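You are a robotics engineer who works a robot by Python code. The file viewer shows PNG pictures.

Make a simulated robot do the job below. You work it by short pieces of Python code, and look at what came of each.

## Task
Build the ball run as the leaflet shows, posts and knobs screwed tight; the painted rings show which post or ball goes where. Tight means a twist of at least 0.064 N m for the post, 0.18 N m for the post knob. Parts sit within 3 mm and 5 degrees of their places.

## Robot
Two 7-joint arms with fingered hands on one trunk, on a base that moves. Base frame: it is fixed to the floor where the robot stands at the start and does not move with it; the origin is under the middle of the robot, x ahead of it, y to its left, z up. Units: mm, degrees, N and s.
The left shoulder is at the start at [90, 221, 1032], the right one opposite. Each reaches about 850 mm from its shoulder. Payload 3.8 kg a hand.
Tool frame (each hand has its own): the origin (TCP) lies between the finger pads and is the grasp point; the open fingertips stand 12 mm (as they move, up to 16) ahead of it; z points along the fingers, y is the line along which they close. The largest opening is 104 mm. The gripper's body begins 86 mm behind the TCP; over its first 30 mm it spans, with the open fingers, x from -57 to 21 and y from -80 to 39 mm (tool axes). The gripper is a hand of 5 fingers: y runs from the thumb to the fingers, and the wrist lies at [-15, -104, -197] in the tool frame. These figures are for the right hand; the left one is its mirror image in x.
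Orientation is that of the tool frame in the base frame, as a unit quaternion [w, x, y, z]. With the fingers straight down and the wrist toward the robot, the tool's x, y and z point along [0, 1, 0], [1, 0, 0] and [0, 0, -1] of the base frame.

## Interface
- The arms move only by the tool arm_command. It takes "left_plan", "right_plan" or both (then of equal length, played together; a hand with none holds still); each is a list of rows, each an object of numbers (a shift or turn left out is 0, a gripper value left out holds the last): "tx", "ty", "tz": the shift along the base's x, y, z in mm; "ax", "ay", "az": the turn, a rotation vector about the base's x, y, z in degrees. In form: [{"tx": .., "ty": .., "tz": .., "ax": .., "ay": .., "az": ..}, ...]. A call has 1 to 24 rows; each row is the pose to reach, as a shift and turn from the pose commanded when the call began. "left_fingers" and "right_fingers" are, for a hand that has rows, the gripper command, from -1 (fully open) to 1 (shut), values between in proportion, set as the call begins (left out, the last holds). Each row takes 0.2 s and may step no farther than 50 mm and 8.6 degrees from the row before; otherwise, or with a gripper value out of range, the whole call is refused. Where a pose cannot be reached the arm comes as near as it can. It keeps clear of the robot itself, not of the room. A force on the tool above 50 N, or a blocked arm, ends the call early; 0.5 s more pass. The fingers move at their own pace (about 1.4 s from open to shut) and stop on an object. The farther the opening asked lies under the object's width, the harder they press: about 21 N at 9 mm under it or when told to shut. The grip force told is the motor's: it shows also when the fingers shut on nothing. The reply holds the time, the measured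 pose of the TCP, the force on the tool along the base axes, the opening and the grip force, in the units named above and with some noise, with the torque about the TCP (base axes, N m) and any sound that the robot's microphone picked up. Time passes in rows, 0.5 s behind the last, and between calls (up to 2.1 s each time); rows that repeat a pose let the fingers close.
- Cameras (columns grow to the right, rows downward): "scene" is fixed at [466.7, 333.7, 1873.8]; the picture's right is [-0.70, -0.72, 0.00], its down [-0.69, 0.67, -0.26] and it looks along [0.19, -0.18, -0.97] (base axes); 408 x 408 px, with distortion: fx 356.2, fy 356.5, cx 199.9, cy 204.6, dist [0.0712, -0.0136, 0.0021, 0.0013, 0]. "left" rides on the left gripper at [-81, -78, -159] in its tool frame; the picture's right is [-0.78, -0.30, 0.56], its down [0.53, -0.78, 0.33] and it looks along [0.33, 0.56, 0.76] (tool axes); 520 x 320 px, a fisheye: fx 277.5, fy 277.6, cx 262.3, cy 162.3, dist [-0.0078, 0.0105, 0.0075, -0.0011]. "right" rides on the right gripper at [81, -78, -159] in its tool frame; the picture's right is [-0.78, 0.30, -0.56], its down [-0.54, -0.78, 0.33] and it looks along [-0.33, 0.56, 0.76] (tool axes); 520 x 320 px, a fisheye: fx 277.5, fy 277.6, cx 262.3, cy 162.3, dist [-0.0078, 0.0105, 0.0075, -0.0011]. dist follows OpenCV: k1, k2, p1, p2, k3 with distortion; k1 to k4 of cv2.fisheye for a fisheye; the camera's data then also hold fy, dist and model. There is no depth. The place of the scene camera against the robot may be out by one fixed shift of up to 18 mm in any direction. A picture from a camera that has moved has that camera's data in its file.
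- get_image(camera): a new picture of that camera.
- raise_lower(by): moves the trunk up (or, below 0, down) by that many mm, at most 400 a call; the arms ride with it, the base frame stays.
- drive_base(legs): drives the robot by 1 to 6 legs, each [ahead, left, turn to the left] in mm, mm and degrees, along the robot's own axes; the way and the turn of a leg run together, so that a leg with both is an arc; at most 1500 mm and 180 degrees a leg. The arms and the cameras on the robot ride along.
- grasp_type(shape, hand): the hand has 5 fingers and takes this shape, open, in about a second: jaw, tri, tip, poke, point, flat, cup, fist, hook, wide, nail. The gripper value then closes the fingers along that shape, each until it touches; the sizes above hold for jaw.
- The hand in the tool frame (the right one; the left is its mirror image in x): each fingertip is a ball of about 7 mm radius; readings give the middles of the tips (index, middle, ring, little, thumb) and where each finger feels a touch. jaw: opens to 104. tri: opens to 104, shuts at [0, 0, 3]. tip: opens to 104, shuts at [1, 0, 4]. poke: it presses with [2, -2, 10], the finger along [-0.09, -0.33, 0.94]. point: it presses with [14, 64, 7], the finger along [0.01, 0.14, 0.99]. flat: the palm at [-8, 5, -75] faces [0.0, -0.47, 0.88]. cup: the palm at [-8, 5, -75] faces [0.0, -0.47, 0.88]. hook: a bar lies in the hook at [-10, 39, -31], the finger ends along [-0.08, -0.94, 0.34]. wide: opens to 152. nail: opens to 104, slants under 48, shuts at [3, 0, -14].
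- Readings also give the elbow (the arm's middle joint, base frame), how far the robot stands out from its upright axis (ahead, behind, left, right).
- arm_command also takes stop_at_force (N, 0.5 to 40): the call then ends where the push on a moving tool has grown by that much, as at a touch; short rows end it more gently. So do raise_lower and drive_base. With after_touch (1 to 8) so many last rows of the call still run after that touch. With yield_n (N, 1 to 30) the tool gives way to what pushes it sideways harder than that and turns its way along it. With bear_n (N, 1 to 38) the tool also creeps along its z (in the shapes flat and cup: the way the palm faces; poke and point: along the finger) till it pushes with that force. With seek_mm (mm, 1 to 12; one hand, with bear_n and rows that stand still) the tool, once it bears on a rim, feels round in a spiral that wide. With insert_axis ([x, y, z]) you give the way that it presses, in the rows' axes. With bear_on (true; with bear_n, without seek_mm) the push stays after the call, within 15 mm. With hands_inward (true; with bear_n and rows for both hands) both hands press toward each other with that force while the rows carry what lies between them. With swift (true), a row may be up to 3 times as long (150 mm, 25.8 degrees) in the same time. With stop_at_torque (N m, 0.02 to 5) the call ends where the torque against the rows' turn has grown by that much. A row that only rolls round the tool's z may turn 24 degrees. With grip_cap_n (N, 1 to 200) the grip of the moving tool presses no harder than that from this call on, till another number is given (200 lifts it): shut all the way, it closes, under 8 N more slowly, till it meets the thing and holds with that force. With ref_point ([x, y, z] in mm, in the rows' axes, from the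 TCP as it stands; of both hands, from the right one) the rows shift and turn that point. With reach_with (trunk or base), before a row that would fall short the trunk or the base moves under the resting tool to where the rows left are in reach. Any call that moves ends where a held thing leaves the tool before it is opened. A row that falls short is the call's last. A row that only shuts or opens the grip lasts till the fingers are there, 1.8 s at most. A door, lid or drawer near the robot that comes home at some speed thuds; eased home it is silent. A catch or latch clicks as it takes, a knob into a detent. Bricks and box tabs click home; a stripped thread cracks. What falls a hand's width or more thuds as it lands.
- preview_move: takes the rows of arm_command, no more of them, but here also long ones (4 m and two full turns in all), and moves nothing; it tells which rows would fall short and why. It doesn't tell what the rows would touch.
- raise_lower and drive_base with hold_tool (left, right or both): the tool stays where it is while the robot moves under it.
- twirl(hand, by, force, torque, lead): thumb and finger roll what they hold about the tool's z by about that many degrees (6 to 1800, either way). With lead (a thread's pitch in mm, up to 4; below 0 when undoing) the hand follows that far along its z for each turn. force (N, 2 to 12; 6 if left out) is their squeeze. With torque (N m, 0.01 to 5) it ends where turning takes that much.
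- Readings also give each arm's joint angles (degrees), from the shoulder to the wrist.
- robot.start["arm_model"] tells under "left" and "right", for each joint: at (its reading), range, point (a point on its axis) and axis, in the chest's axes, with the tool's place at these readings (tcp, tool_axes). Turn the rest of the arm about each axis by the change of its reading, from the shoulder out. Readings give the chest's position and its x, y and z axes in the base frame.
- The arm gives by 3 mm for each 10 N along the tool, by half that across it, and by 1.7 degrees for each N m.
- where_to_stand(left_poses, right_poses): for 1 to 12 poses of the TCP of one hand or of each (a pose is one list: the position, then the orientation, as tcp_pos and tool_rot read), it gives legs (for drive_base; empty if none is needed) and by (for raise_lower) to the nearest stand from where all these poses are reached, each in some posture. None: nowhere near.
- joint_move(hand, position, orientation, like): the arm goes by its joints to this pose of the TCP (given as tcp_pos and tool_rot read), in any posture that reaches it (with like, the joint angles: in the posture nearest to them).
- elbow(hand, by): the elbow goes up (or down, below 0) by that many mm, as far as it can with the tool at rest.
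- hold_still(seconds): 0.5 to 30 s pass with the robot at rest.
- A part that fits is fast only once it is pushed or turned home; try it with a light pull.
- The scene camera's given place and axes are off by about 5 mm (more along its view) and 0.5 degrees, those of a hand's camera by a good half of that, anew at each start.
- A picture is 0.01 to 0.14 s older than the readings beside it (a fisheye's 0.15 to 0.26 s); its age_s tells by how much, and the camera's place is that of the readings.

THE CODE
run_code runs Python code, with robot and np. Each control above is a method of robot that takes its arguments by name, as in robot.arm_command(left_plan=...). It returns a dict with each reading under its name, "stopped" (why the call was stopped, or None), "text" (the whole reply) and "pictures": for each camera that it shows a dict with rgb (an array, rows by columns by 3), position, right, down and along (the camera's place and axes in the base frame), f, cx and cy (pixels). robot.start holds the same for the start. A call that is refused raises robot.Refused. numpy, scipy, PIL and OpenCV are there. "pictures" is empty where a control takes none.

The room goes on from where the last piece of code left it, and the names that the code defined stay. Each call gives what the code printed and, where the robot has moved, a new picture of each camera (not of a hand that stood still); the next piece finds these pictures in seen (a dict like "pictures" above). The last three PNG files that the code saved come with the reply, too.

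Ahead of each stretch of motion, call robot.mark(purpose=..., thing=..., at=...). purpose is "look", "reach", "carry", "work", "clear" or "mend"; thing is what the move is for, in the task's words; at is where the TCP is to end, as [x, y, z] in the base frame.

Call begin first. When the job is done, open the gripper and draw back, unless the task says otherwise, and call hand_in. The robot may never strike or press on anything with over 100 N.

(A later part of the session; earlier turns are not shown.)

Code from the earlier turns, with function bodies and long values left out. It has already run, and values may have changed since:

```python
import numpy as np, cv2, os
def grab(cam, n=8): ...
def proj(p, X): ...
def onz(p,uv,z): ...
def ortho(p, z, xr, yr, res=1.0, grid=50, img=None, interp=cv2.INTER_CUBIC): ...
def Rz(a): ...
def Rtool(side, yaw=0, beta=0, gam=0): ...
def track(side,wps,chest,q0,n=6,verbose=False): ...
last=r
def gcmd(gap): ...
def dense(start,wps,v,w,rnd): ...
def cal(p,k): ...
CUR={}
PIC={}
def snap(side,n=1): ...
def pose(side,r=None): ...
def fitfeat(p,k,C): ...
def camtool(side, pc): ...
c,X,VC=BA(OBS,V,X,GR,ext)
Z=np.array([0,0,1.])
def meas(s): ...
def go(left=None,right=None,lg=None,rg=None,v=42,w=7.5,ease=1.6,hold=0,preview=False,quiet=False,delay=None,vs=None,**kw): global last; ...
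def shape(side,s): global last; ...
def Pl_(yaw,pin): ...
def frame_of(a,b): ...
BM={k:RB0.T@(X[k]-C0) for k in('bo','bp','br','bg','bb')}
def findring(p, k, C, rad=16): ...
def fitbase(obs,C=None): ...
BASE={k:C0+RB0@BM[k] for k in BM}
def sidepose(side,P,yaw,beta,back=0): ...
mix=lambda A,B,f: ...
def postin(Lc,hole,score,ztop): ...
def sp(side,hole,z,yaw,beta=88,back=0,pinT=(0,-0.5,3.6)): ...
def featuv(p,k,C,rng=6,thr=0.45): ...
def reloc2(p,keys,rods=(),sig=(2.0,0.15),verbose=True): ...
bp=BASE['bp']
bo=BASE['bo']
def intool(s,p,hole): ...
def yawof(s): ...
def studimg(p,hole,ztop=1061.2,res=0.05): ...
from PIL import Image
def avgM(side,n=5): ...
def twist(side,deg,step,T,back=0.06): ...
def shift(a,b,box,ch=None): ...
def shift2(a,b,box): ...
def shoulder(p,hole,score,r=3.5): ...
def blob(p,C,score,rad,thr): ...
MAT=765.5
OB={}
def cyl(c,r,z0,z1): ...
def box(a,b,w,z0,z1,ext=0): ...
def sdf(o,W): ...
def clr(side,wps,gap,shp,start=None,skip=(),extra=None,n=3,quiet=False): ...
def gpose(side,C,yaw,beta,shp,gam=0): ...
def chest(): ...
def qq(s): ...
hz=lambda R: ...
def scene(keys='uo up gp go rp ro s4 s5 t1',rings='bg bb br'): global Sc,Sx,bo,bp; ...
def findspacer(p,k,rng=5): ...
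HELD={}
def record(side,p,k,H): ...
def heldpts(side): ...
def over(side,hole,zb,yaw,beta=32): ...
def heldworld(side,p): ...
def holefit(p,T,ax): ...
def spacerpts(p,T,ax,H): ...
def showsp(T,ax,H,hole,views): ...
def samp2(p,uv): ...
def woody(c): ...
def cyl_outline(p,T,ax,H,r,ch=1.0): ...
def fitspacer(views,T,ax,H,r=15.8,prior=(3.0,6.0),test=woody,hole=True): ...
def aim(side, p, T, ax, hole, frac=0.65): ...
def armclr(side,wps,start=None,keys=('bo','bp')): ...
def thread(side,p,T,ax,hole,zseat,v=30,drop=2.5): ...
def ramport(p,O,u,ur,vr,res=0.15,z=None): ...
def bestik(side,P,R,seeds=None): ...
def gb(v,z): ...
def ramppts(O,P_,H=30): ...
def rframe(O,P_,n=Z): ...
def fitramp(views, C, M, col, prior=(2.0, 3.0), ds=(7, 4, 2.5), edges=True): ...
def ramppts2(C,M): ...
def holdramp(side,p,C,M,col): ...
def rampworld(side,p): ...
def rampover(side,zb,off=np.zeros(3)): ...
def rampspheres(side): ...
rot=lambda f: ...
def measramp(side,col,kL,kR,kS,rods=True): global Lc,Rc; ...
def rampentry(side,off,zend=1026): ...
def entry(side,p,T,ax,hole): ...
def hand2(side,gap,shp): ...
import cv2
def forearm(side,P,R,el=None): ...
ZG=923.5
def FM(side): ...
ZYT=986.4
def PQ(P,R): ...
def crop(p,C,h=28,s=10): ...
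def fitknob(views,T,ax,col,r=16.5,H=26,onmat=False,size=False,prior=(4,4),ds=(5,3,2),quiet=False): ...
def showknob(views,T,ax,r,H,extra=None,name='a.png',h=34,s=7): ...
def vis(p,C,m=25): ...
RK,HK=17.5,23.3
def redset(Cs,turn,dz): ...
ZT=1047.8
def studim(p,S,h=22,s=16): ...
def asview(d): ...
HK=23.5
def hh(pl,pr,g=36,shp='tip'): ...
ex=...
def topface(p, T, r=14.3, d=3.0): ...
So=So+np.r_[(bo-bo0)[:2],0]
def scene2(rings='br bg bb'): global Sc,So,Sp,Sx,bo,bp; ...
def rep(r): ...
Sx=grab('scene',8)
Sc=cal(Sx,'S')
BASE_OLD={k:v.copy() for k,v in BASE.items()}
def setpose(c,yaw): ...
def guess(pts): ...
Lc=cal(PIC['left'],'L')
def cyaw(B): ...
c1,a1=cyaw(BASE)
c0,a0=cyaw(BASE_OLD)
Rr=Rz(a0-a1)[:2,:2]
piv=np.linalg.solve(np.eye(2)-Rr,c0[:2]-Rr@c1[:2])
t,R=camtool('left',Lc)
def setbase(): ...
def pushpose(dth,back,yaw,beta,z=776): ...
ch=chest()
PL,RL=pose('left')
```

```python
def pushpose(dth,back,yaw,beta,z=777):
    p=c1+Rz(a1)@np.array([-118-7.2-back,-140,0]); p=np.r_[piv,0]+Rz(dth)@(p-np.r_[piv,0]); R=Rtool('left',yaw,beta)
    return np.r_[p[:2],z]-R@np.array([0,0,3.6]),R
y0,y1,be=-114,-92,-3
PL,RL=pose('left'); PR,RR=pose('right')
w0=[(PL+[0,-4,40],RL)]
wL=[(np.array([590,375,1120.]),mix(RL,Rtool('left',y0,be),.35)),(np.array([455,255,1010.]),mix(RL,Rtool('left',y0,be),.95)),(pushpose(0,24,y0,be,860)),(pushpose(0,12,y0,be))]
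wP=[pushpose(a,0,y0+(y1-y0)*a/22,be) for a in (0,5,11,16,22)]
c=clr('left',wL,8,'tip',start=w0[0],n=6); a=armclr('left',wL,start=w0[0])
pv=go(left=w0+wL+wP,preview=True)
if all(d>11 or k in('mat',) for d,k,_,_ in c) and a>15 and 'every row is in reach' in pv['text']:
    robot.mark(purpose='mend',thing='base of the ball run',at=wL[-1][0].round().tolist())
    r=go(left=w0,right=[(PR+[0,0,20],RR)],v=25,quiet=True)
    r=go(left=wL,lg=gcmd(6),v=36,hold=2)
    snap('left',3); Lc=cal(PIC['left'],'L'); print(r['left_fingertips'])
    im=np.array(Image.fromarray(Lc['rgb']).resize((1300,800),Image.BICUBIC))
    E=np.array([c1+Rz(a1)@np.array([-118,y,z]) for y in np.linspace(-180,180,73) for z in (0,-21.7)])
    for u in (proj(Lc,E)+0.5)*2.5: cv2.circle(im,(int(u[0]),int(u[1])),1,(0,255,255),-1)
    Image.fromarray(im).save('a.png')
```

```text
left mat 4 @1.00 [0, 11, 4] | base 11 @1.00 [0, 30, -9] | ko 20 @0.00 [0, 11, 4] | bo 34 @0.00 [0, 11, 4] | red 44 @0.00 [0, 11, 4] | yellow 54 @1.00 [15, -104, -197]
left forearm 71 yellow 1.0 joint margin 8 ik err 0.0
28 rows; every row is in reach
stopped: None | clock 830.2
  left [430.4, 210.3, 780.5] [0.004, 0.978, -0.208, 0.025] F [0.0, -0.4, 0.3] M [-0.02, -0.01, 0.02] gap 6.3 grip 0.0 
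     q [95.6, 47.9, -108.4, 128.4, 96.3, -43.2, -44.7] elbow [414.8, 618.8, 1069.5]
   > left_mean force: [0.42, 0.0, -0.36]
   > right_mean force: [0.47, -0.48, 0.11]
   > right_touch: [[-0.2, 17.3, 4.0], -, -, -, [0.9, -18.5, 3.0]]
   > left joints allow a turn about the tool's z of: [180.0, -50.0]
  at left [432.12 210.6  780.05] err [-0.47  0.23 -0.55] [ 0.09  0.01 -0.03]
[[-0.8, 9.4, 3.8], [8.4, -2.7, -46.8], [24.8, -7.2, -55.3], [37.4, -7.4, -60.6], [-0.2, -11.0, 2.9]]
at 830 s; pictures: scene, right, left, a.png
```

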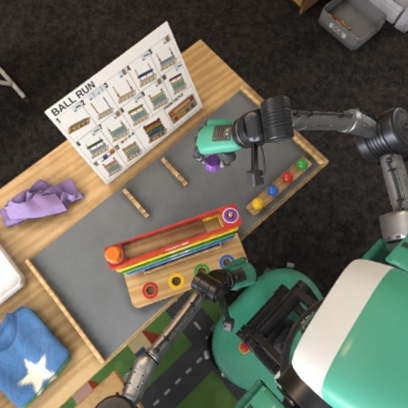

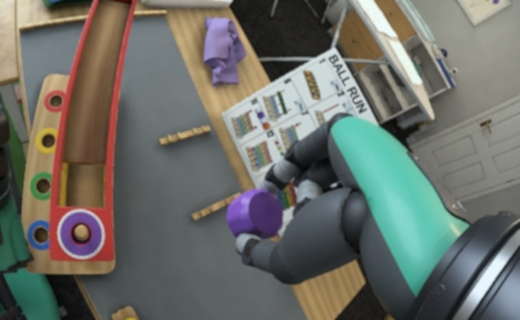

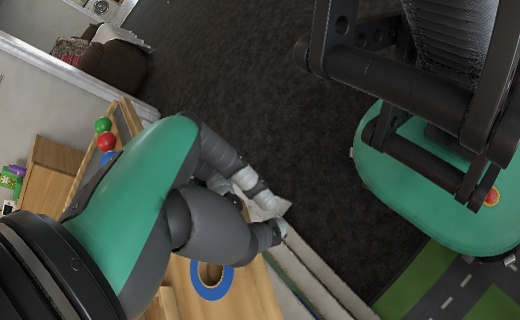

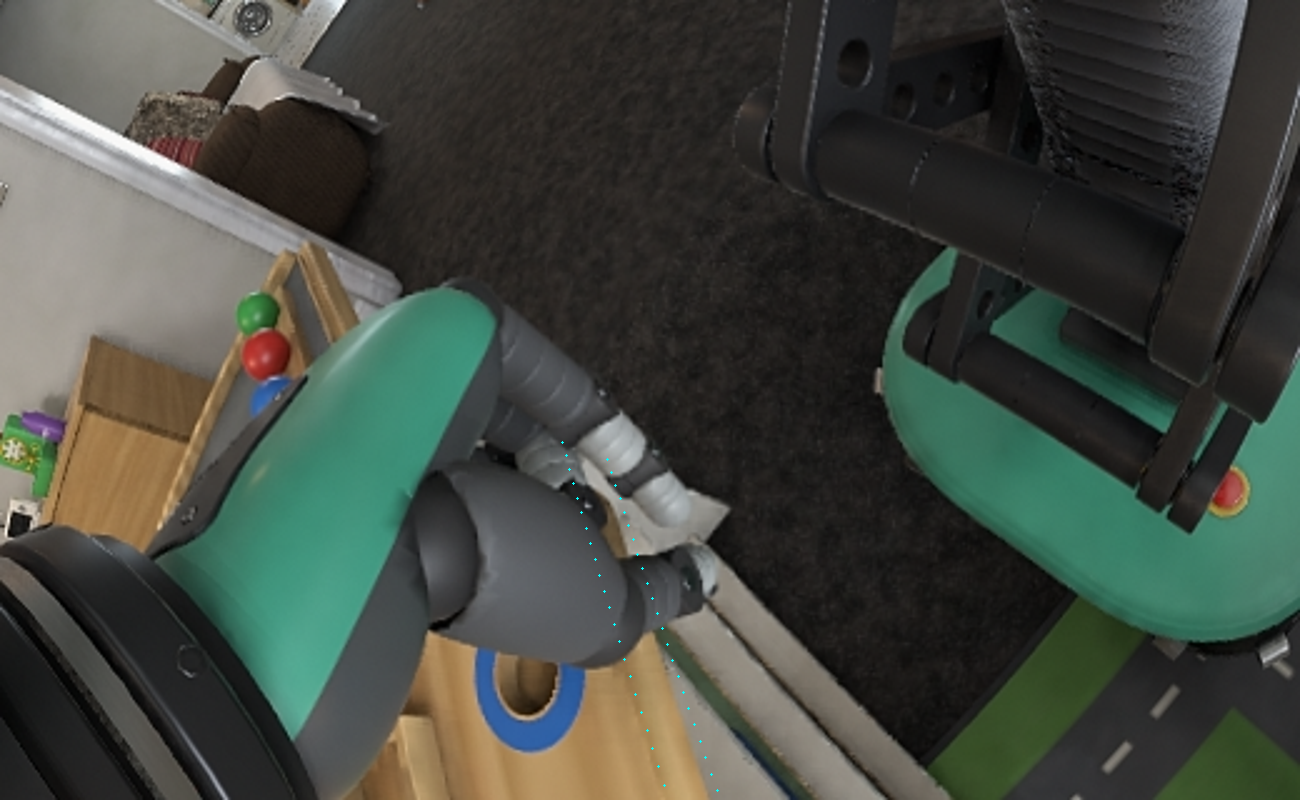

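```python
robot.mark(purpose='mend',thing='base of the ball run',at=wP[-1][0].round().tolist())
r=go(left=[pushpose(a,0,y0+(y1-y0)*a/22,be) for a in (0,4,8,13)],v=5,ease=1.0,stop_at_force=14,hold=1)
def relocbase(th,pv):
    c=np.r_[pv,0]+Rz(th)@(c1-np.r_[pv,0]); setpose(c,a1+th)
Sx=grab('scene',8); Sc=cal(Sx,'S')
def blobxy(p,f,thr,z,near,rad=40):
    im=p['f32']; m=(f(im)>thr).astype(np.uint8); n,lab,st,ce=cv2.connectedComponentsWithStats(m); o=[(np.linalg.norm(onz(p,ce[i],z)[:2]-near[:2]),onz(p,ce[i],z),st[i,4]) for i in range(1,n) if st[i,4]>30]
    o.sort(key=lambda x:x[0]); return o[0] if o and o[0][0]<rad else None
relocbase(13,piv); print('expected',BASE['bo'],BASE['bp'],BASE['br'])
print(blobxy(Sc,lambda c:c[...,0]-np.maximum(c[...,1],c[...,2]),90,787.2,BASE['br']))
Image.fromarray(ortho(Sc,787.2,(400,780),(20,500),0.5,50)).save('a.png')
```

```text
stopped: None | clock 834.7
  left [489.3, 145.9, 779.6] [0.002, 0.995, -0.097, 0.02] F [-8.3, 1.0, 0.2] M [0.01, 0.04, 0.0] gap 8.1 grip 4.8 
     q [95.2, 34.7, -106.0, 116.0, 91.0, -39.1, -26.4] elbow [456.6, 568.2, 1065.6]
   > left_touch: [[2.5, 5.6, 6.3], -, -, -, [3.2, -7.7, -0.9]]
   > right_touch: [[0.1, 16.4, 4.1], -, -, -, [-1.3, -18.3, 3.5]]
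   > left joints allow a turn about the tool's z of: [170.0, -160.0]
  at left [489.21 146.98 779.61] err [-4.46 -0.09 -0.99] [ 0.13  0.66 -0.09]
expected [672.88 396.06 787.23] [616.49 121.84 787.25] [590.2  392.68 787.22]
(np.float64(15.470414022372996), array([593.13, 407.87, 787.2 ]), np.int32(140))
at 835 s; pictures: scene, right, left, a.png
```

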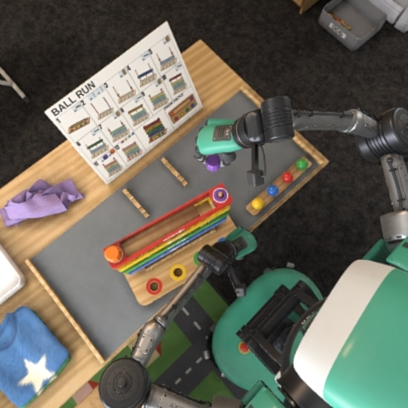

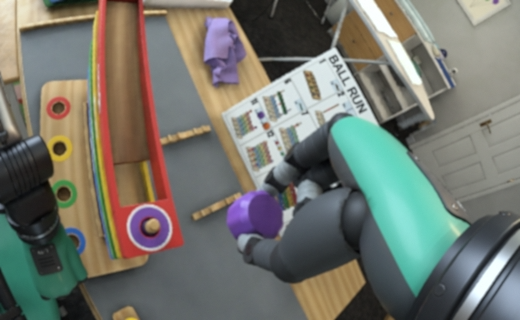

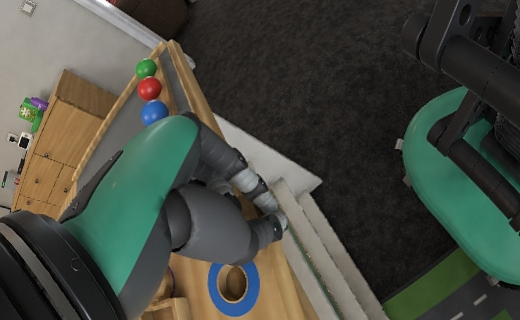

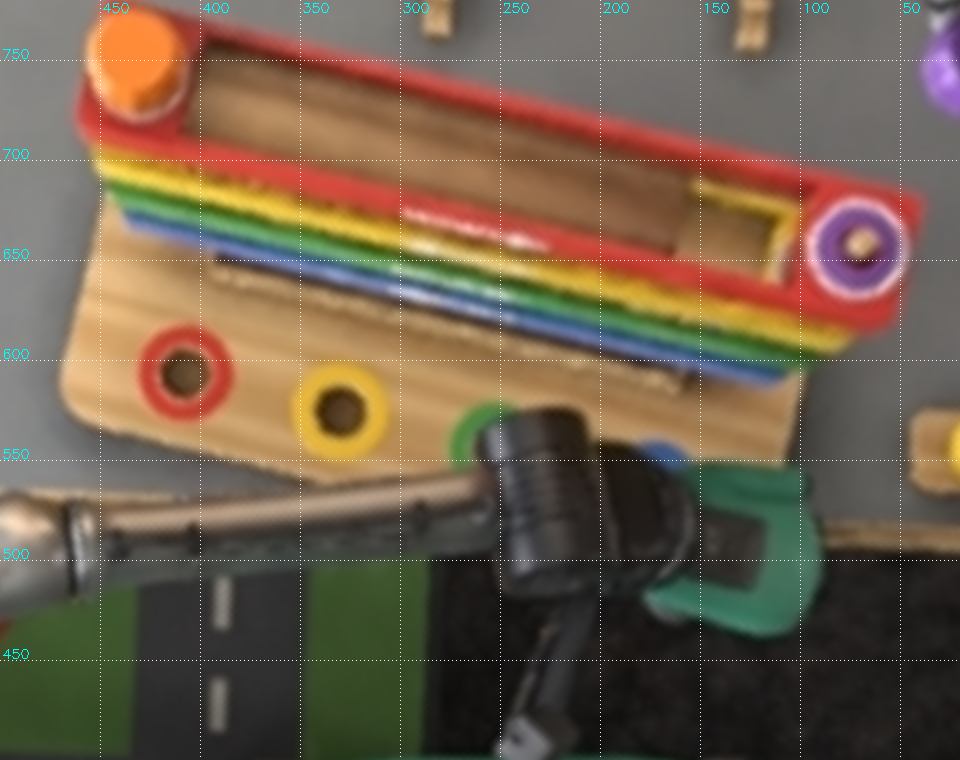

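```python
guess({'br':np.array([593.1,407.5]),'by':np.array([574.,330.])})
fitbase([(Sc,'br')]) if False else None
Lp_=onz(Sc,np.array([220.5,195.]),1047.8); f=fitfeat(Sc,'Lp',Lp_); print(Lp_,f and f['C'])
fr=findring(Sc,'br',BASE['br']); print(fr['C'])
guess({'br':fr['C'][:2],'bp':f['C'][:2]-[0.6,-0.5]}); c2,a2=cyaw(BASE); print(c2,a2,BASE['bo'],BASE['bp'])
Rr=Rz(a2-a1)[:2,:2]; piv2=np.linalg.solve(np.eye(2)-Rr,c2[:2]-Rr@c1[:2]); print('pivot',piv2)
p0=dict(robot.start['pictures']['scene']); p0['f32']=p0['rgb'].astype(np.float32); p0.setdefault('model','radial'); S00=cal(p0,'S')
Image.fromarray(ortho(S00,787.2,(400,780),(20,500),0.5,50)).save('a.png')
```

```text
[ 608.2  134.6 1047.8] [ 609.41  135.31 1047.8 ]
[593.5  407.35 787.22]
[642.53 271.6  787.24] -13.937417626576162 [676.25 407.46 787.23] [608.82 135.74 787.25]
pivot [676.32 418.9 ]
at 835 s; pictures: a.png
```

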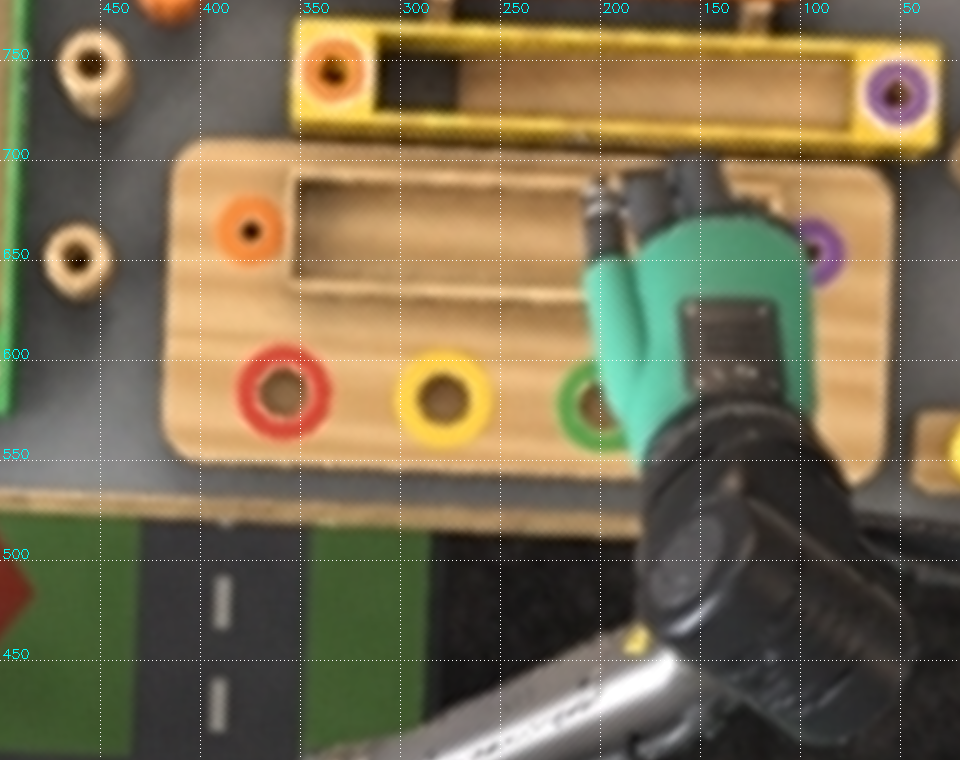

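```python
PL,RL=pose('left'); pv2=np.array([676.3,419,0.])
wP=[]
for a in (4,8,11.6):
    P_=pv2+Rz(a)@(PL-pv2)+Rz(a2+a)@np.array([0,6*a/11.6,0]); wP.append((P_,Rz(a)@RL))
print(wP[-1][0]); OBs=dict(OB)
for k in ('base','tray','bo','bp','sp1','sp2','red','yellow','green','blue','ko'): OB.pop(k,None)
c=clr('left',wP,8,'tip',n=4); OB.update(OBs)
r=go(left=wP,v=5,ease=1.0,stop_at_force=8,hold=1)
Sx=grab('scene',8); Sc=cal(Sx,'S')
c3=pv2+Rz(11.6)@(c2-pv2); setpose(c3,a2+11.6); print(BASE['bo'],BASE['bp'])
b=blobxy(Sc,lambda c:c[...,0]-np.maximum(c[...,1],c[...,2]),90,787.2,BASE['br']); print(b,BASE['br'])
Image.fromarray(ortho(Sc,787.2,(400,780),(20,500),0.5,50)).save('a.png')
```

```text
[547.97 120.91 779.61]
left mat 3 @0.50 [0, 11, 4] | ball_y 45 @1.00 [-7, 42, -38] | rack 46 @1.00 [-5, 36, -26] | ball_b 109 @1.00 [-7, 42, -38]
stopped: None | clock 838.2
  left [547.2, 118.8, 781.2] [0.002, 1.0, 0.003, 0.022] F [-9.3, -0.9, -0.1] M [0.02, 0.05, -0.02] gap 4.9 grip 2.5 
     q [95.3, 28.4, -104.7, 105.9, 87.6, -37.5, -15.7] elbow [472.5, 534.4, 1068.8]
   > left_touch: [[2.6, 6.5, 6.2], -, -, -, [2.0, -8.0, 0.5]]
   > right_touch: [[-0.2, 16.4, 4.3], -, -, -, [-1.5, -18.1, 3.1]]
   > left joints allow a turn about the tool's z of: [160.0, -170.0]
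  at left [547.36 119.64 780.52] err [-0.61 -1.27  0.91] [-0.14 -0.1  -0.1 ]
[678.57 407.68 787.23] [667.15 127.96 787.25]
(np.float64(6.399151787415941), array([597.92, 397.4 , 787.2 ]), np.int32(128)) [597.52 391.01 787.22]
at 838 s; pictures: scene, left, a.png
```

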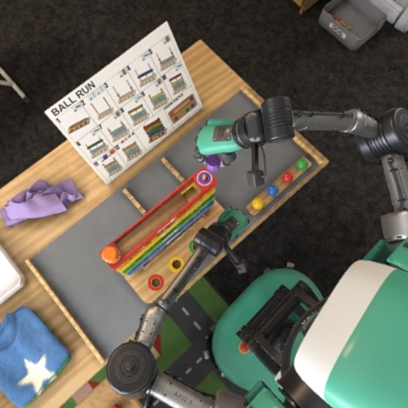

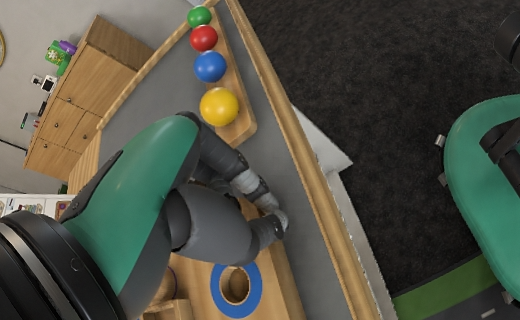

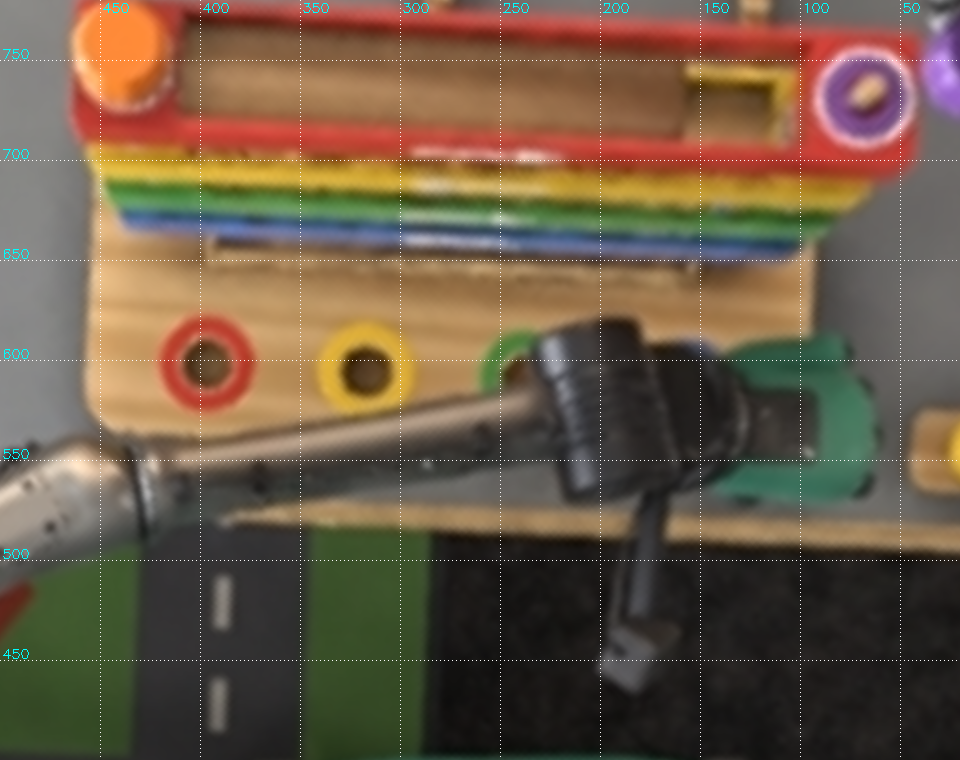

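```python
Lp_=onz(Sc,np.array([204.5,178.5]),1047.8); f=fitfeat(Sc,'Lp',Lp_); fr=findring(Sc,'br',b[1]); print(f['C'],fr['C'])
guess({'br':fr['C'][:2],'bp':f['C'][:2]-[0.6,-0.5]}); scene2('br') if False else None
def refresh():
    global bo,bp
    bo,bp=BASE['bo'],BASE['bp']; setbase()
    for k in BM: X[k]=BASE[k].copy()
    OB['red']=box(bo,bp,50,ZT-30,ZT,ext=20); OB['yellow']=box(bo,bp,50,ZYT-30,ZYT,ext=20); OB['green']=box(bo,bp,50,ZG-30,ZG,ext=20); OB['blue']=box(bo,bp,50,831.3,861.5,ext=20)
refresh(); c2,a2=cyaw(BASE); print(c2,a2,bo,bp)
def endpose(back,z=778,be=38):
    p=c2+Rz(a2)@np.array([-18,180+7.2+back,0]); R=Rtool('left',a2,be); return np.r_[p[:2],z]-R@np.array([0,0,3.6]),R
PL,RL=pose('left'); Pe,Re=endpose(10)
wL=[(PL+[-14,0,4],RL),(PL+[-16,15,55],RL),(np.array([545,330,880.]),mix(RL,Re,.3)),(np.array([585,490,865.]),mix(RL,Re,.8)),(Pe+[-8,22,35],Re),(Pe,Re)]
c=clr('left',wL,8,'tip',n=7); a=armclr('left',wL); pv=go(left=wL+[endpose(-36)],preview=True)
clr('left',[],8,'tip',start=endpose(-4),n=6)
```

```text
[ 666.84  132.64 1047.8 ] [598.22 396.62 787.2 ]
[672.81 272.96 787.24] -2.690351291357328 [679.38 412.79 787.23] [666.24 133.14 787.25]
left base -8 @0.00 [0, 11, 4] | mat 4 @0.00 [0, 11, 4] | green 20 @0.57 [49, 28, -72] | yellow 28 @0.57 [35, 15, -80] | sp2 30 @0.54 [49, 28, -72] | blue 39 @0.00 [35, 15, -80] | bo 39 @0.54 [49, 28, -72]
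left forearm 54 yellow 0.0 joint margin 20 ik err 0.0
20 rows; every row is in reach
left base -4 @0.00 [0, 11, 4] | mat 5 @0.00 [0, 11, 4] | sp2 22 @0.00 [0, 11, 4] | bo 30 @0.00 [0, 11, 4] | blue 36 @0.00 [-7, 42, -38] | tray 55 @0.00 [0, 11, 4]
at 838 s; pictures: scene
```

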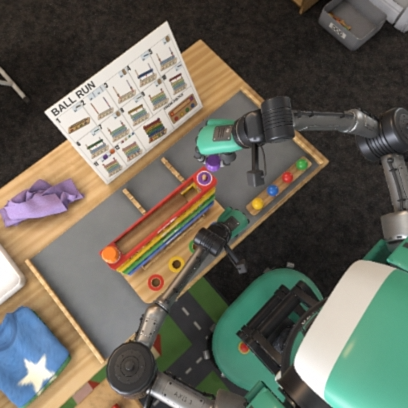

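```python
robot.mark(purpose='mend',thing='base of the ball run',at=endpose(-34)[0].round().tolist())
r=go(left=wL,v=36)
CUR['left']=meas('left')
r=go(left=[endpose(-34)],v=5,ease=1.0,stop_at_force=26,hold=1)
Sx=grab('scene',8); Sc=cal(Sx,'S')
b=blobxy(Sc,lambda c:c[...,0]-np.maximum(c[...,1],c[...,2]),90,787.2,BASE['br']-[0,25,0]); print(b)
b2=blobxy(Sc,lambda c:c[...,2]-np.maximum(c[...,1],c[...,0]),40,787.2,BASE['bb']-[0,25,0]); print(b2)
guess({'br':b[1][:2],'bb':b2[1][:2]}); fitbase([(Sc,'br bg bb')]); refresh()
Image.fromarray(ortho(Sc,787.2,(400,780),(20,500),0.5,50)).save('a.png')
```

```text
stopped: stopped in row 3 (left hand): the held thing left the tool; the commanded pose is now the measured one | clock 839.2
  left [538.8, 122.7, 799.6] [0.001, 1.0, 0.006, 0.026] F [-0.1, 0.2, -0.6] M [0.0, 0.01, 0.05] gap 5.9 grip 0.0 
     q [96.5, 30.5, -103.3, 110.1, 85.4, -39.2, -12.2] elbow [466.0, 547.9, 1076.2]
   > right_touch: [[-0.1, 15.8, 4.1], -, -, -, [-0.6, -20.1, 3.3]]
   > left joints allow a turn about the tool's z of: [170.0, -160.0]
   > stopped in row 3 (left hand): the held thing left the tool; the commanded pose is now the measured one
  at left [539.64 122.85 799.31] err [-124.55 -350.16   18.47] [ 31.15 -32.49 -82.58]
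stopped: stopped in row 17 (left hand): the force on the tool changed by as much as was asked; the commanded pose now lies on the row's line, as far along as the tool got | clock 848.5
  left [591.5, 281.5, 794.4] [0.145, 0.902, 0.382, -0.141] F [-9.3, -1.0, 4.4] M [-0.06, -0.04, -0.11] gap 5.3 grip 0.1 
     q [87.5, 64.0, -100.8, 114.4, 98.2, -23.7, -0.6] elbow [351.0, 674.1, 1057.2]
   > left_touch: [[4.6, 17.6, 6.4], -, -, -, -]
   > right_touch: [[0.0, 15.3, 3.8], -, -, -, [-0.9, -19.1, 1.9]]
   > left joints allow a turn about the tool's z of: [0.0, 0.0]
   > stopped in row 17 (left hand): the force on the tool changed by as much as was asked; the commanded pose now lies on the row's line, as far along as the tool got
  at left [591.03 282.29 793.9 ] err [ -71.09 -146.77   13.06] [ 11.86 -14.57 -38.01]
None
None
Traceback (most recent call last):
  File "code256", line 8, in <module>
    guess({'br':b[1][:2],'bb':b2[1][:2]}); fitbase([(Sc,'br bg bb')]); refresh()
                ~^^^
TypeError: 'NoneType' object is not subscriptable
at 848 s; pictures: scene, left
```

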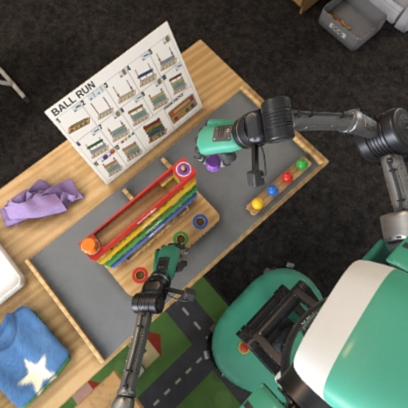

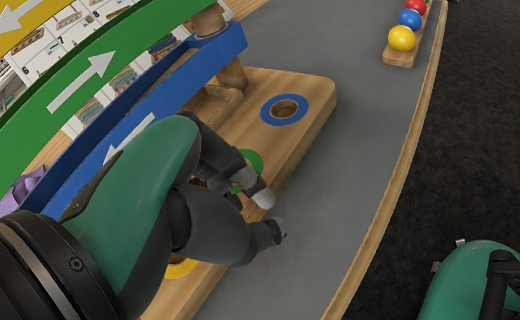

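```python
Sx=grab('scene',8); Sc=cal(Sx,'S'); snap('left',3); snap('right',3)
Image.fromarray(np.hstack([ortho(Sc,787.2,(500,920),(60,540),0.7,50),ortho(S00,787.2,(500,920),(60,540),0.7,50)])).save('a.png')
Image.fromarray(cv2.resize(PIC['right']['rgb'].astype(np.uint8),None,fx=2.4,fy=2.4,interpolation=cv2.INTER_CUBIC)).save('b.png')
Image.fromarray(cv2.resize(PIC['left']['rgb'].astype(np.uint8),None,fx=2.4,fy=2.4,interpolation=cv2.INTER_CUBIC)).save('c.png')
print(last['text'])
for k,uv in (('br',(139.5,275)),('bb',(200,221.5))): print(k,onz(Sc,np.array(uv),787.24))
print('Lp',onz(Sc,np.array([183,170.]),1047.8),'knob',onz(Sc,np.array([89.5,245.5]),1072))
```

```text
clock: 848.5
left_tcp_pos: [591.5, 281.5, 794.4]
left_tool_rot: [0.145, 0.902, 0.382, -0.141]
left_force: [-9.3, -1.0, 4.4]
left_moment: [-0.06, -0.04, -0.11]
left_finger_gap: 5.3
left_grip_force: 0.1
left_shape: tip
left_fingertips: [[0.2, 11.9, 4.5], [8.9, -3.7, -47.3], [25.2, -7.3, -54.8], [37.1, -8.1, -62.2], [0.4, -11.1, 3.8]]
left_touch: [[4.6, 17.6, 6.4], -, -, -, -]
left_joint angles: [87.5, 64.0, -100.8, 114.4, 98.2, -23.7, -0.6]
left_elbow: [351.0, 674.1, 1057.2]
right_tcp_pos: [662.7, 108.0, 1112.6]
right_tool_rot: [0.001, 0.461, 0.888, -0.001]
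right_force: [-0.1, -0.9, 0.1]
right_moment: [0.05, -0.01, 0.01]
right_finger_gap: 23.7
right_grip_force: 5.5
right_shape: tip
right_fingertips: [[0.6, 17.5, 4.3], [-8.5, -2.9, -59.2], [-25.7, -4.4, -66.3], [-36.3, -6.1, -71.5], [-0.2, -21.9, 3.4]]
right_touch: [[0.0, 15.3, 3.8], -, -, -, [-0.9, -19.1, 1.9]]
right_joint angles: [105.7, 40.2, -60.3, 99.9, 83.3, -88.6, 24.0]
right_elbow: [444.9, -187.2, 1134.0]
left joints allow a turn about the tool's z of: [0.0, 0.0]
trunk travel left (down, up): [-183.0, 273.0]
robot x, y, heading: [141.0, 200.5, 0.5]
stands out: [577.0, 387.0, 532.0, 478.0]
chest position: [159.0, 190.2, 1109.1]
chest axes: [[0.9821, 0.0068, -0.1883], [-0.0052, 0.9999, 0.0092], [0.1884, -0.008, 0.9821]]
stopped in row 17 (left hand): the force on the tool changed by as much as was asked; the commanded pose now lies on the row's line, as far along as the tool got
br [646.02 416.72 787.24]
bb [637.61 175.9  787.24]
Lp [ 716.69  155.45 1047.8 ] knob [ 723.58  432.2  1072.  ]
at 848 s; pictures: a.png, b.png, c.png
```

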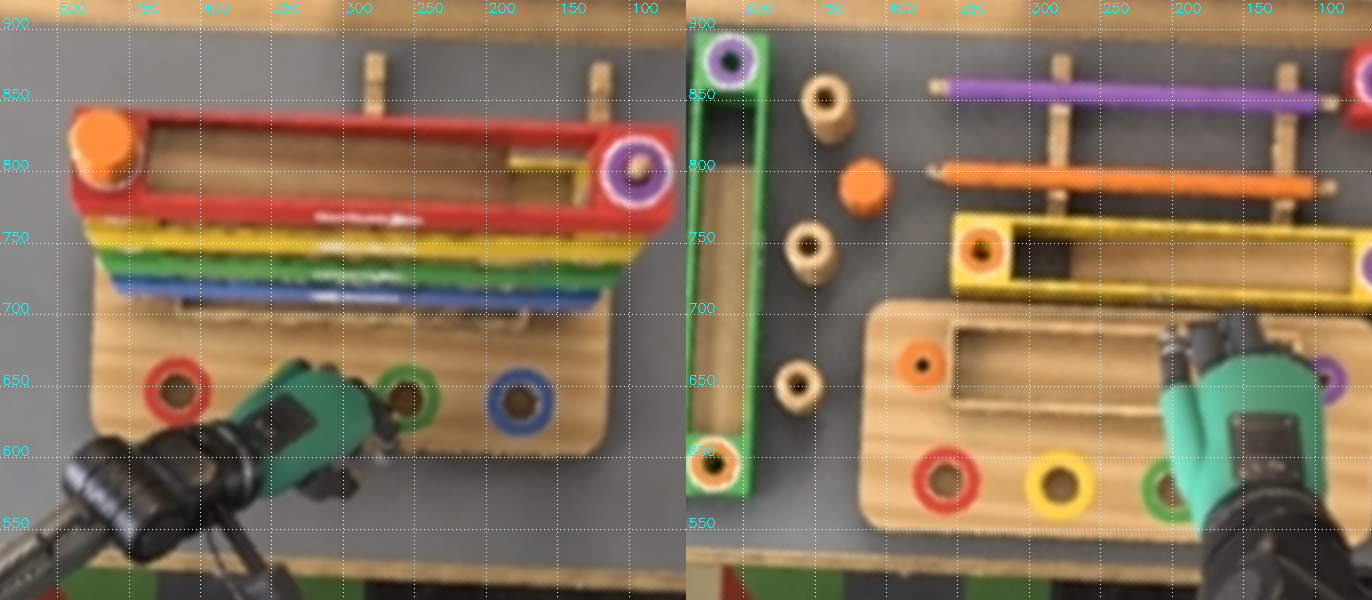

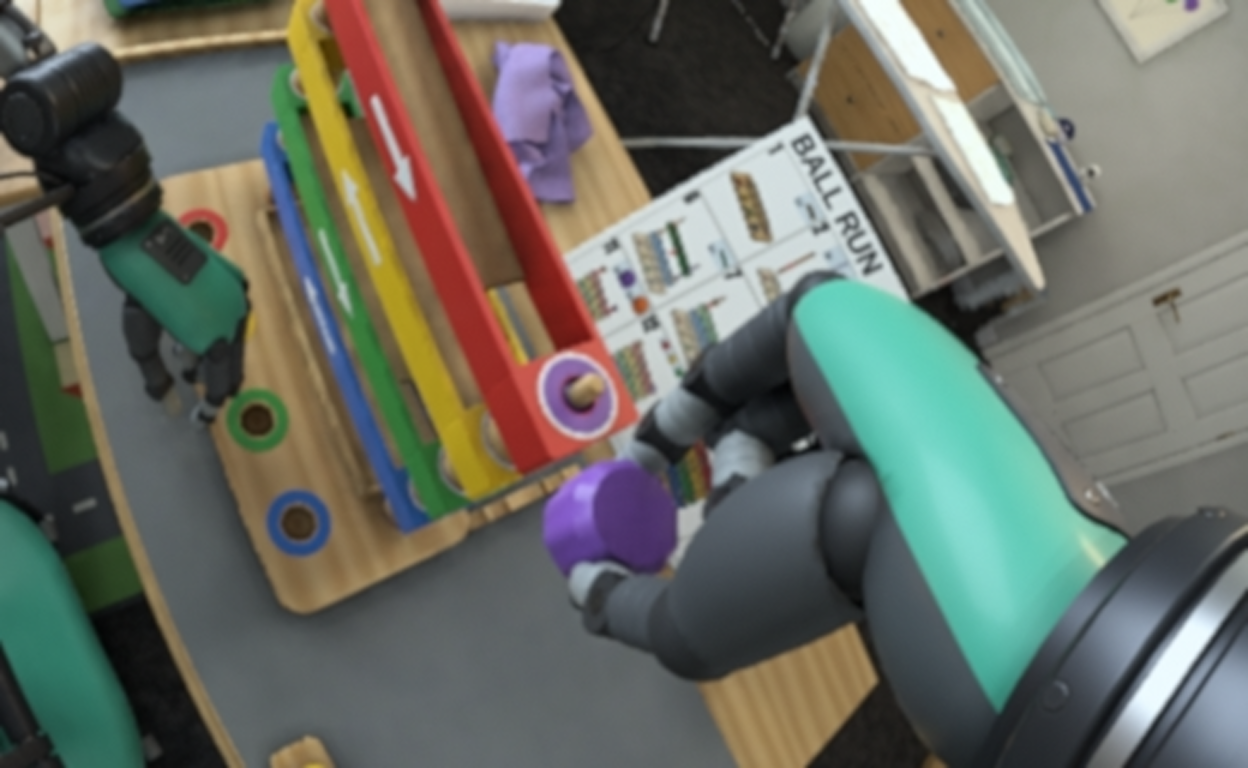

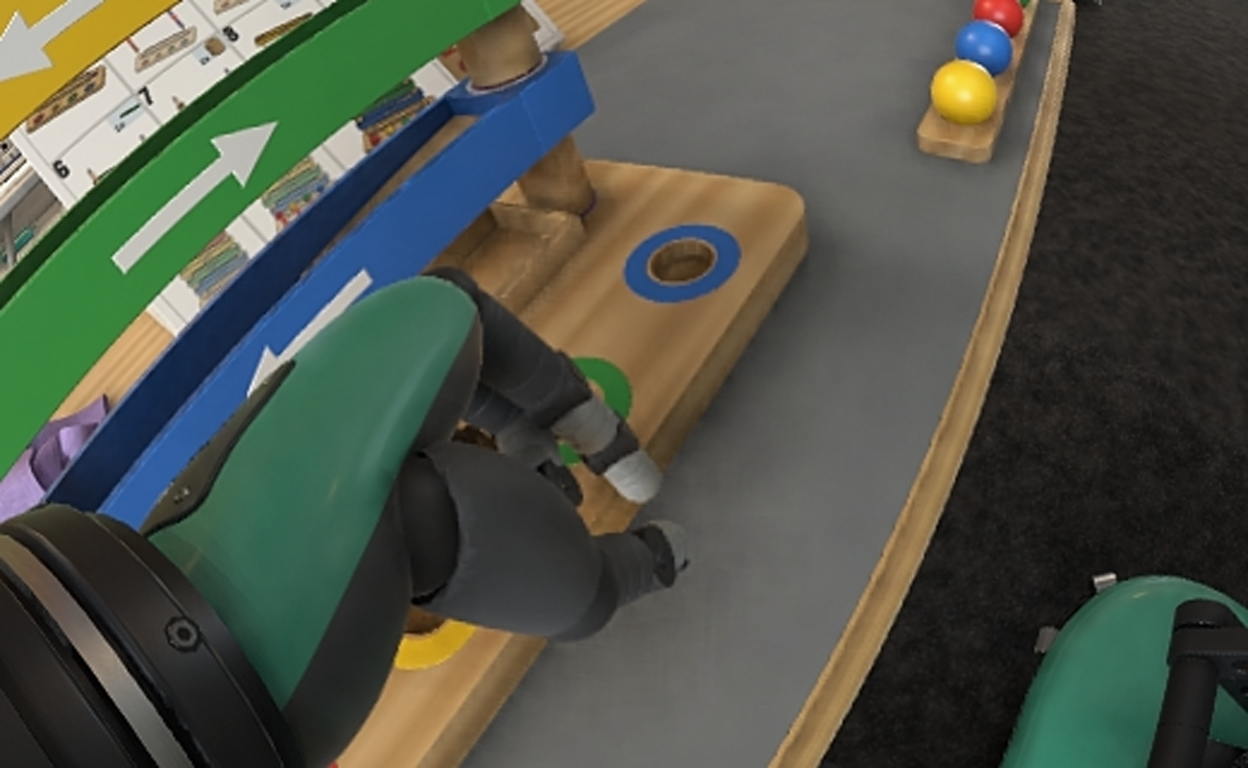

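```python
guess({'br':np.array([646.0,416.7]),'bb':np.array([637.6,175.9])}); fitbase([(Sc,'br bb')]); refresh(); c2,a2=cyaw(BASE)
OB['rail1']=box([762,124],[875,120],14,765.5,792); OB['rail2']=box([768,281],[883,277],14,765.5,792)
Rc=cal(PIC['right'],'R')
Lp_=np.r_[bp[:2],1047.8]
for p in (Sc,Rc): uv=featuv(p,'Lp',Lp_); print('Lp',None if uv is None else onz(p,uv,1047.8)-Lp_)
Tk,_,_,_=fitknob([Sc],np.r_[bo[:2],1072.],Z.astype(float),'o',r=RK,H=HK,prior=(2,0.5)); print(Tk-bo)
def mv(**kw):
    # a move that must run to its end, or the piece of code stops
    r=go(**kw)
    if r['stopped']: raise RuntimeError('move ended early: '+r['stopped'])
    return r
CUR['left']=meas('left'); PL,RL=pose('left')
Pk,Rk=gpose('left',np.r_[bo[:2],1060.5],15,0,'tri')
wL=[(PL+[-16,-3,10],RL),(np.array([570,300,880.]),RL),(np.array([600,370,1070.]),mix(RL,Rk,.5)),(np.array([680,420,1125.]),Rk),(Pk+[0,0,42],Rk)]
c=clr('left',wL,8,'tip',n=7); a=armclr('left',wL); pv=go(left=wL+[(Pk,Rk)],preview=True)
Ps,Qs=dense(pose('left'),wL,42,7.5,0); print('hand-hand',min(hh((Ps[i],Qs[i]),pose('right')) for i in range(0,len(Ps),10)))
```

```text
br [ 0.54 -0.31] 0.12 47
   bb [ 0.89 -0.35] 0.21 48
base moved [ 0.72 -0.21  0.08] rms 0.01 bo [727.45 433.26 787.23] bp [718.08 153.46 787.25] yaw -1.92
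Lp [ 0.65 -0.48  0.  ]
Lp [-0.8  -2.48  0.  ]
knob top [ 729.45  433.64 1072.65] tilt [ 0.02 -0.15] bottom [ 729.44  433.7  1049.15] r 17.5 H 23.5 [33] rms 0.94
[  2.     0.38 285.42]
left base -0 @0.00 [0, 11, 4] | mat 16 @0.00 [0, -11, 3] | ko 22 @1.00 [0, 11, 4] | bo 34 @1.00 [0, 11, 4] | blue 34 @0.00 [49, 28, -72] | tray 45 @0.00 [45, 26, -45] | red 47 @1.00 [0, 11, 4]
left forearm 111 yellow 0.0 joint margin 16 ik err 0.0
16 rows; every row is in reach
hand-hand 132.68644638874628
at 848 s; pictures: scene
```

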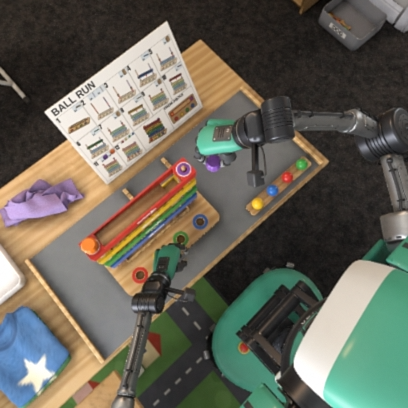

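```python
So=np.r_[bo[:2]+[0.8,0.2],1061.2]; Sp=np.r_[bp[:2]+[0.3,-0.3],1061.2]
Pw,Rw=over('right',Sp,1070,45,0); wR=[(Pw+[-4,-4,20],Rw),(Pw,Rw)]
c=clr('right',wR,36,'tip',extra=heldpts('right'),n=3); print(hh(wL[-1],wR[-1],104,'tri'))
robot.mark(purpose='reach',thing='orange knob',at=Pk.round().tolist())
r=mv(left=wL,right=wR,vs={'left':(36,7.5),'right':(14,3)},delay={'right':4})
shape('left','tri')
snap('left',3); snap('right',3); Sx=grab('scene',8); Sc=cal(Sx,'S'); fitbase([(Sc,'br bg bb')]); refresh()
Lc=reloc2(cal(PIC['left'],'L'),'br by bg bb',sig=(1.5,0.1)); Rc=reloc2(cal(PIC['right'],'R'),'br by bg bb',sig=(1.5,0.1))
So=np.r_[bo[:2]+[0.3,0.2],1061.2]; Sp=np.r_[bp[:2]+[0.3,-0.3],1061.2]
Tr,axr=heldworld('right',Rc); print('right',Tr-axr*HK-Sp)
showknob([Lc],np.r_[So[:2],1071.8],Z,RK,HK,extra=ex(So),h=45,s=8); showknob([Rc],Tr,axr,RK,HK,extra=ex(Sp),h=55,s=7,name='b.png')
```

```text
right bp 2 @1.00 [0, -1, 8] | red 15 @1.00 [0, -1, 8] | sp1 45 @1.00 [0, -1, 8]
125.93453572839331
stopped: None | clock 852.9
  left [732.2, 436.2, 1105.1] [-0.003, 0.605, 0.796, 0.003] F [-0.1, -0.5, 0.7] M [-0.01, 0.06, 0.01] gap 4.4 grip 0.1 
     q [126.1, 50.4, -90.2, 92.2, 75.9, -87.9, 55.3] elbow [393.7, 627.9, 1185.3]
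  right [719.6, 153.4, 1086.5] [0.001, 0.384, 0.924, 0.0] F [-0.1, -0.1, 0.6] M [-0.03, -0.03, 0.01] gap 23.7 grip 6.2 
     q [103.7, 29.4, -62.6, 84.1, 82.7, -82.7, 9.1] elbow [472.4, -140.1, 1122.4]
   > right_touch: [[-1.0, 15.2, 4.1], -, -, -, [-0.1, -18.9, 2.8]]
   > left joints allow a turn about the tool's z of: [120.0, -90.0]
   > right joints allow a turn about the tool's z of: [140.0, -70.0]
  at left [ 733.01  436.66 1105.07] err [ 5.84  3.48 -0.83] [0.45 0.08 0.51]
  at right [ 719.02  153.49 1086.63] err [ 0.07  0.04 -0.87] [-0.03 -0.03 -0.06]
shape left tri None [[-7.4, 56.3, 3.9], [8.2, 55.5, 3.9], [25.2, -7.3, -54.8], [37.1, -8.1, -62.2], [0.0, -58.4, 1.7]]
   br [-0.1 -0.1] 0.19 48
   bg [0.07 0.02] 0.1 48
   bb [ 0.03 -0.05] 0.15 48
base moved [-0.01  0.    0.03] rms 0.03 bo [727.36 433.27 787.23] bp [718.16 153.46 787.25] yaw -1.88
reloc2 ['br', 'by', 'bg'] [] x [-0.27  0.14  1.18  0.   -0.03 -0.01] rms 0.71 px [0.25 0.43 0.06]
reloc2 ['br', 'by', 'bg', 'bb'] [] x [ 1.61 -0.67  0.46  0.02  0.06  0.01] rms 0.52 px [0.1  0.18 0.1  0.04]
right [1.53 0.27 7.3 ]
at 854 s; pictures: scene, right, left, a.png, b.png
```

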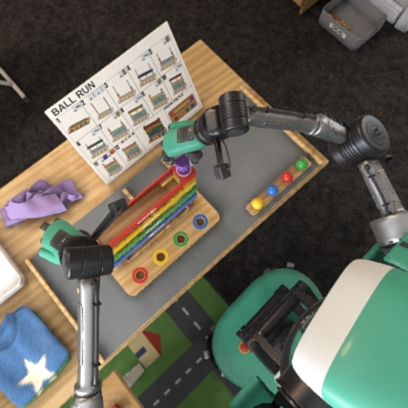

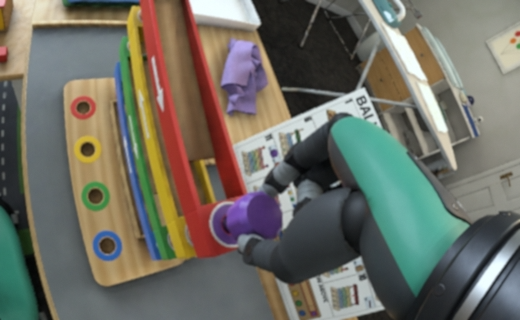

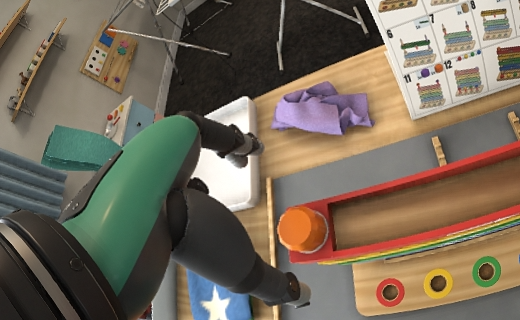

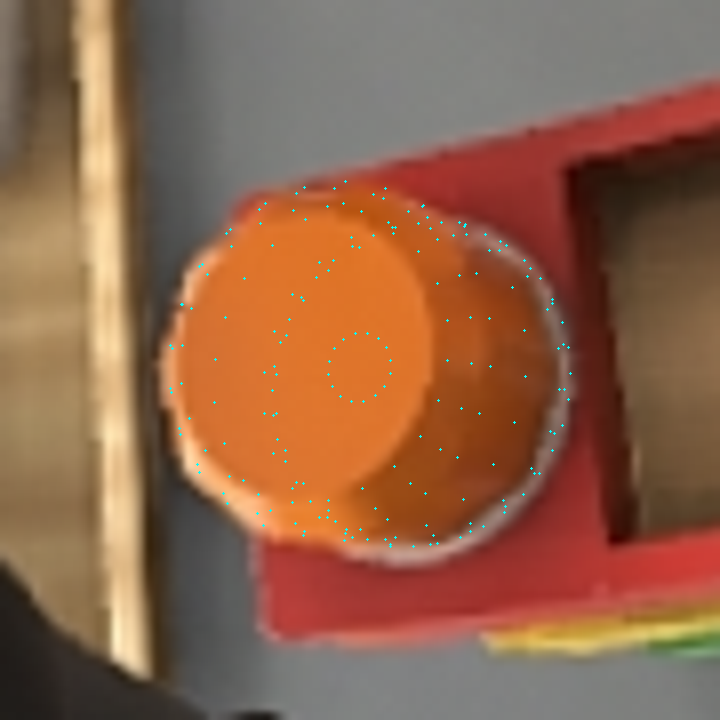

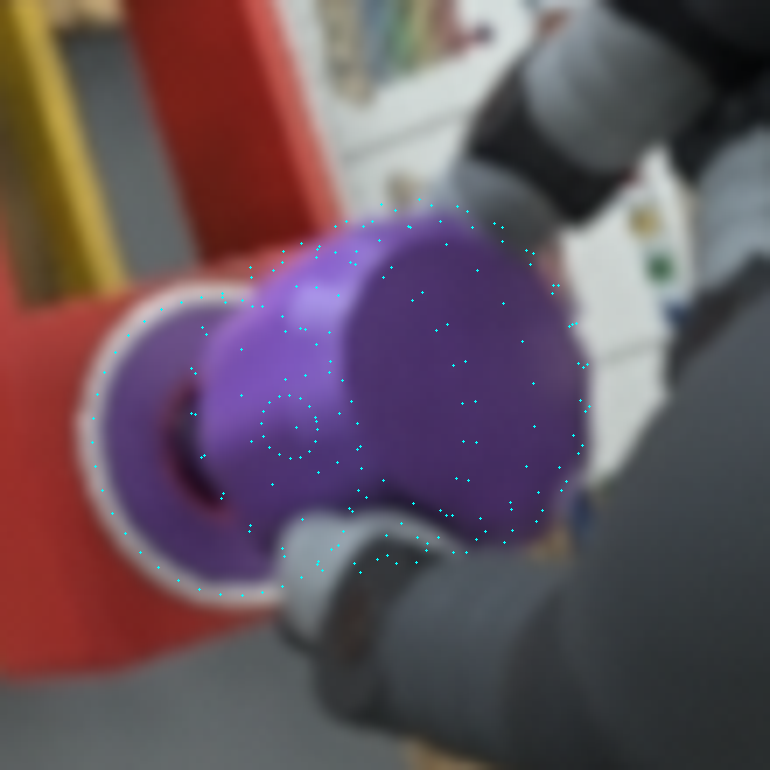

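```python
HELD['right']['top']=np.array([-0.3,-1.6,-6.0]); Tr,axr=heldworld('right',Rc); d=Tr-axr*HK-Sp; print(d)
PR,RR=pose('right'); offL=camtool('left',Lc)[0]-pose('left')[0]; print(offL)
Rk=Rtool('left',15,0); Pk=np.r_[So[:2],1060.5]-Rk@np.array([0,-1.0,3.5])-offL
robot.mark(purpose='carry',thing='purple knob',at=(PR-[d[0],d[1],d[2]+4]).round().tolist())
r=go(left=[(Pk+[0,0,25],Rk),(Pk,Rk)],lg=gcmd(50),right=[(PR-[d[0],d[1],3],RR),(PR-[d[0],d[1],d[2]+5.5],RR)],vs={'left':(5,1),'right':(1.6,1)},ease=1.0,stop_at_force=2.0,hold=1)
snap('left',3); snap('right',3)
Lc=reloc2(cal(PIC['left'],'L'),'br by bg bb',sig=(1.5,0.1)); Rc=reloc2(cal(PIC['right'],'R'),'br by bg bb',sig=(1.5,0.1))
Tr,axr=heldworld('right',Rc); print('right',Tr-axr*HK-Sp,topface(Rc,np.r_[Sp[:2],1081.])); t,R=camtool('left',Lc); print('stud axis in left tool',R.T@(np.r_[So[:2],1060]-t))
showknob([Lc],np.r_[So[:2],1071.8],Z,RK,HK,extra=ex(So),h=45,s=8); showknob([Rc],Tr,axr,RK,HK,extra=ex(Sp),h=55,s=7,name='b.png')
```

```text
[ 1.17 -0.79  7.3 ]
[ 0.88  1.29 -0.67]
stopped: stopped in row 10 (right hand): the force on the tool changed by as much as was asked; the commanded pose now lies on the row's line, as far along as the tool got | clock 856.5
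  left [727.5, 432.4, 1072.4] [0.001, 0.608, 0.794, 0.0] F [0.8, 0.5, 0.9] M [-0.01, 0.03, -0.01] gap 49.1 grip 0.1 
     q [123.5, 52.9, -91.6, 97.4, 74.3, -84.9, 58.7] elbow [384.6, 637.6, 1176.8]
  right [717.1, 154.4, 1078.3] [0.001, 0.384, 0.924, 0.0] F [0.8, 1.6, -1.6] M [0.02, -0.01, -0.03] gap 23.7 grip 6.0 
     q [102.3, 30.1, -62.8, 85.5, 82.1, -81.8, 9.6] elbow [471.2, -144.8, 1123.2]
   > right_touch: [[0.4, 15.3, 3.2], -, -, -, [-0.1, -19.1, 3.3]]
   > left joints allow a turn about the tool's z of: [130.0, -100.0]
   > right joints allow a turn about the tool's z of: [140.0, -80.0]
   > stopped in row 10 (right hand): the force on the tool changed by as much as was asked; the commanded pose now lies on the row's line, as far along as the tool got
  at left [ 728.49  432.05 1072.09] err [ 0.74 -0.39  7.41] [-0.06 -0.12  0.07]
  at right [ 717.59  154.66 1078.44] err [-0.26  0.39  4.75] [ 0.02 -0.06 -0.08]
reloc2 ['br', 'by', 'bg'] [] x [ 0.12  0.98 -0.66 -0.05  0.01 -0.01] rms 0.69 px [0.18 0.4  0.14]
reloc2 ['br', 'by', 'bg', 'bb'] [] x [ 0.1   1.05  1.17 -0.04  0.03 -0.04] rms 0.56 px [0.16 0.22 0.09 0.07]
right [-0.76 -0.65 -1.31] (np.float32(21.067392), np.float64(3.75))
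stud axis in left tool [ 1.76  0.29 11.92]
at 856 s; pictures: scene, right, left, a.png, b.png
```

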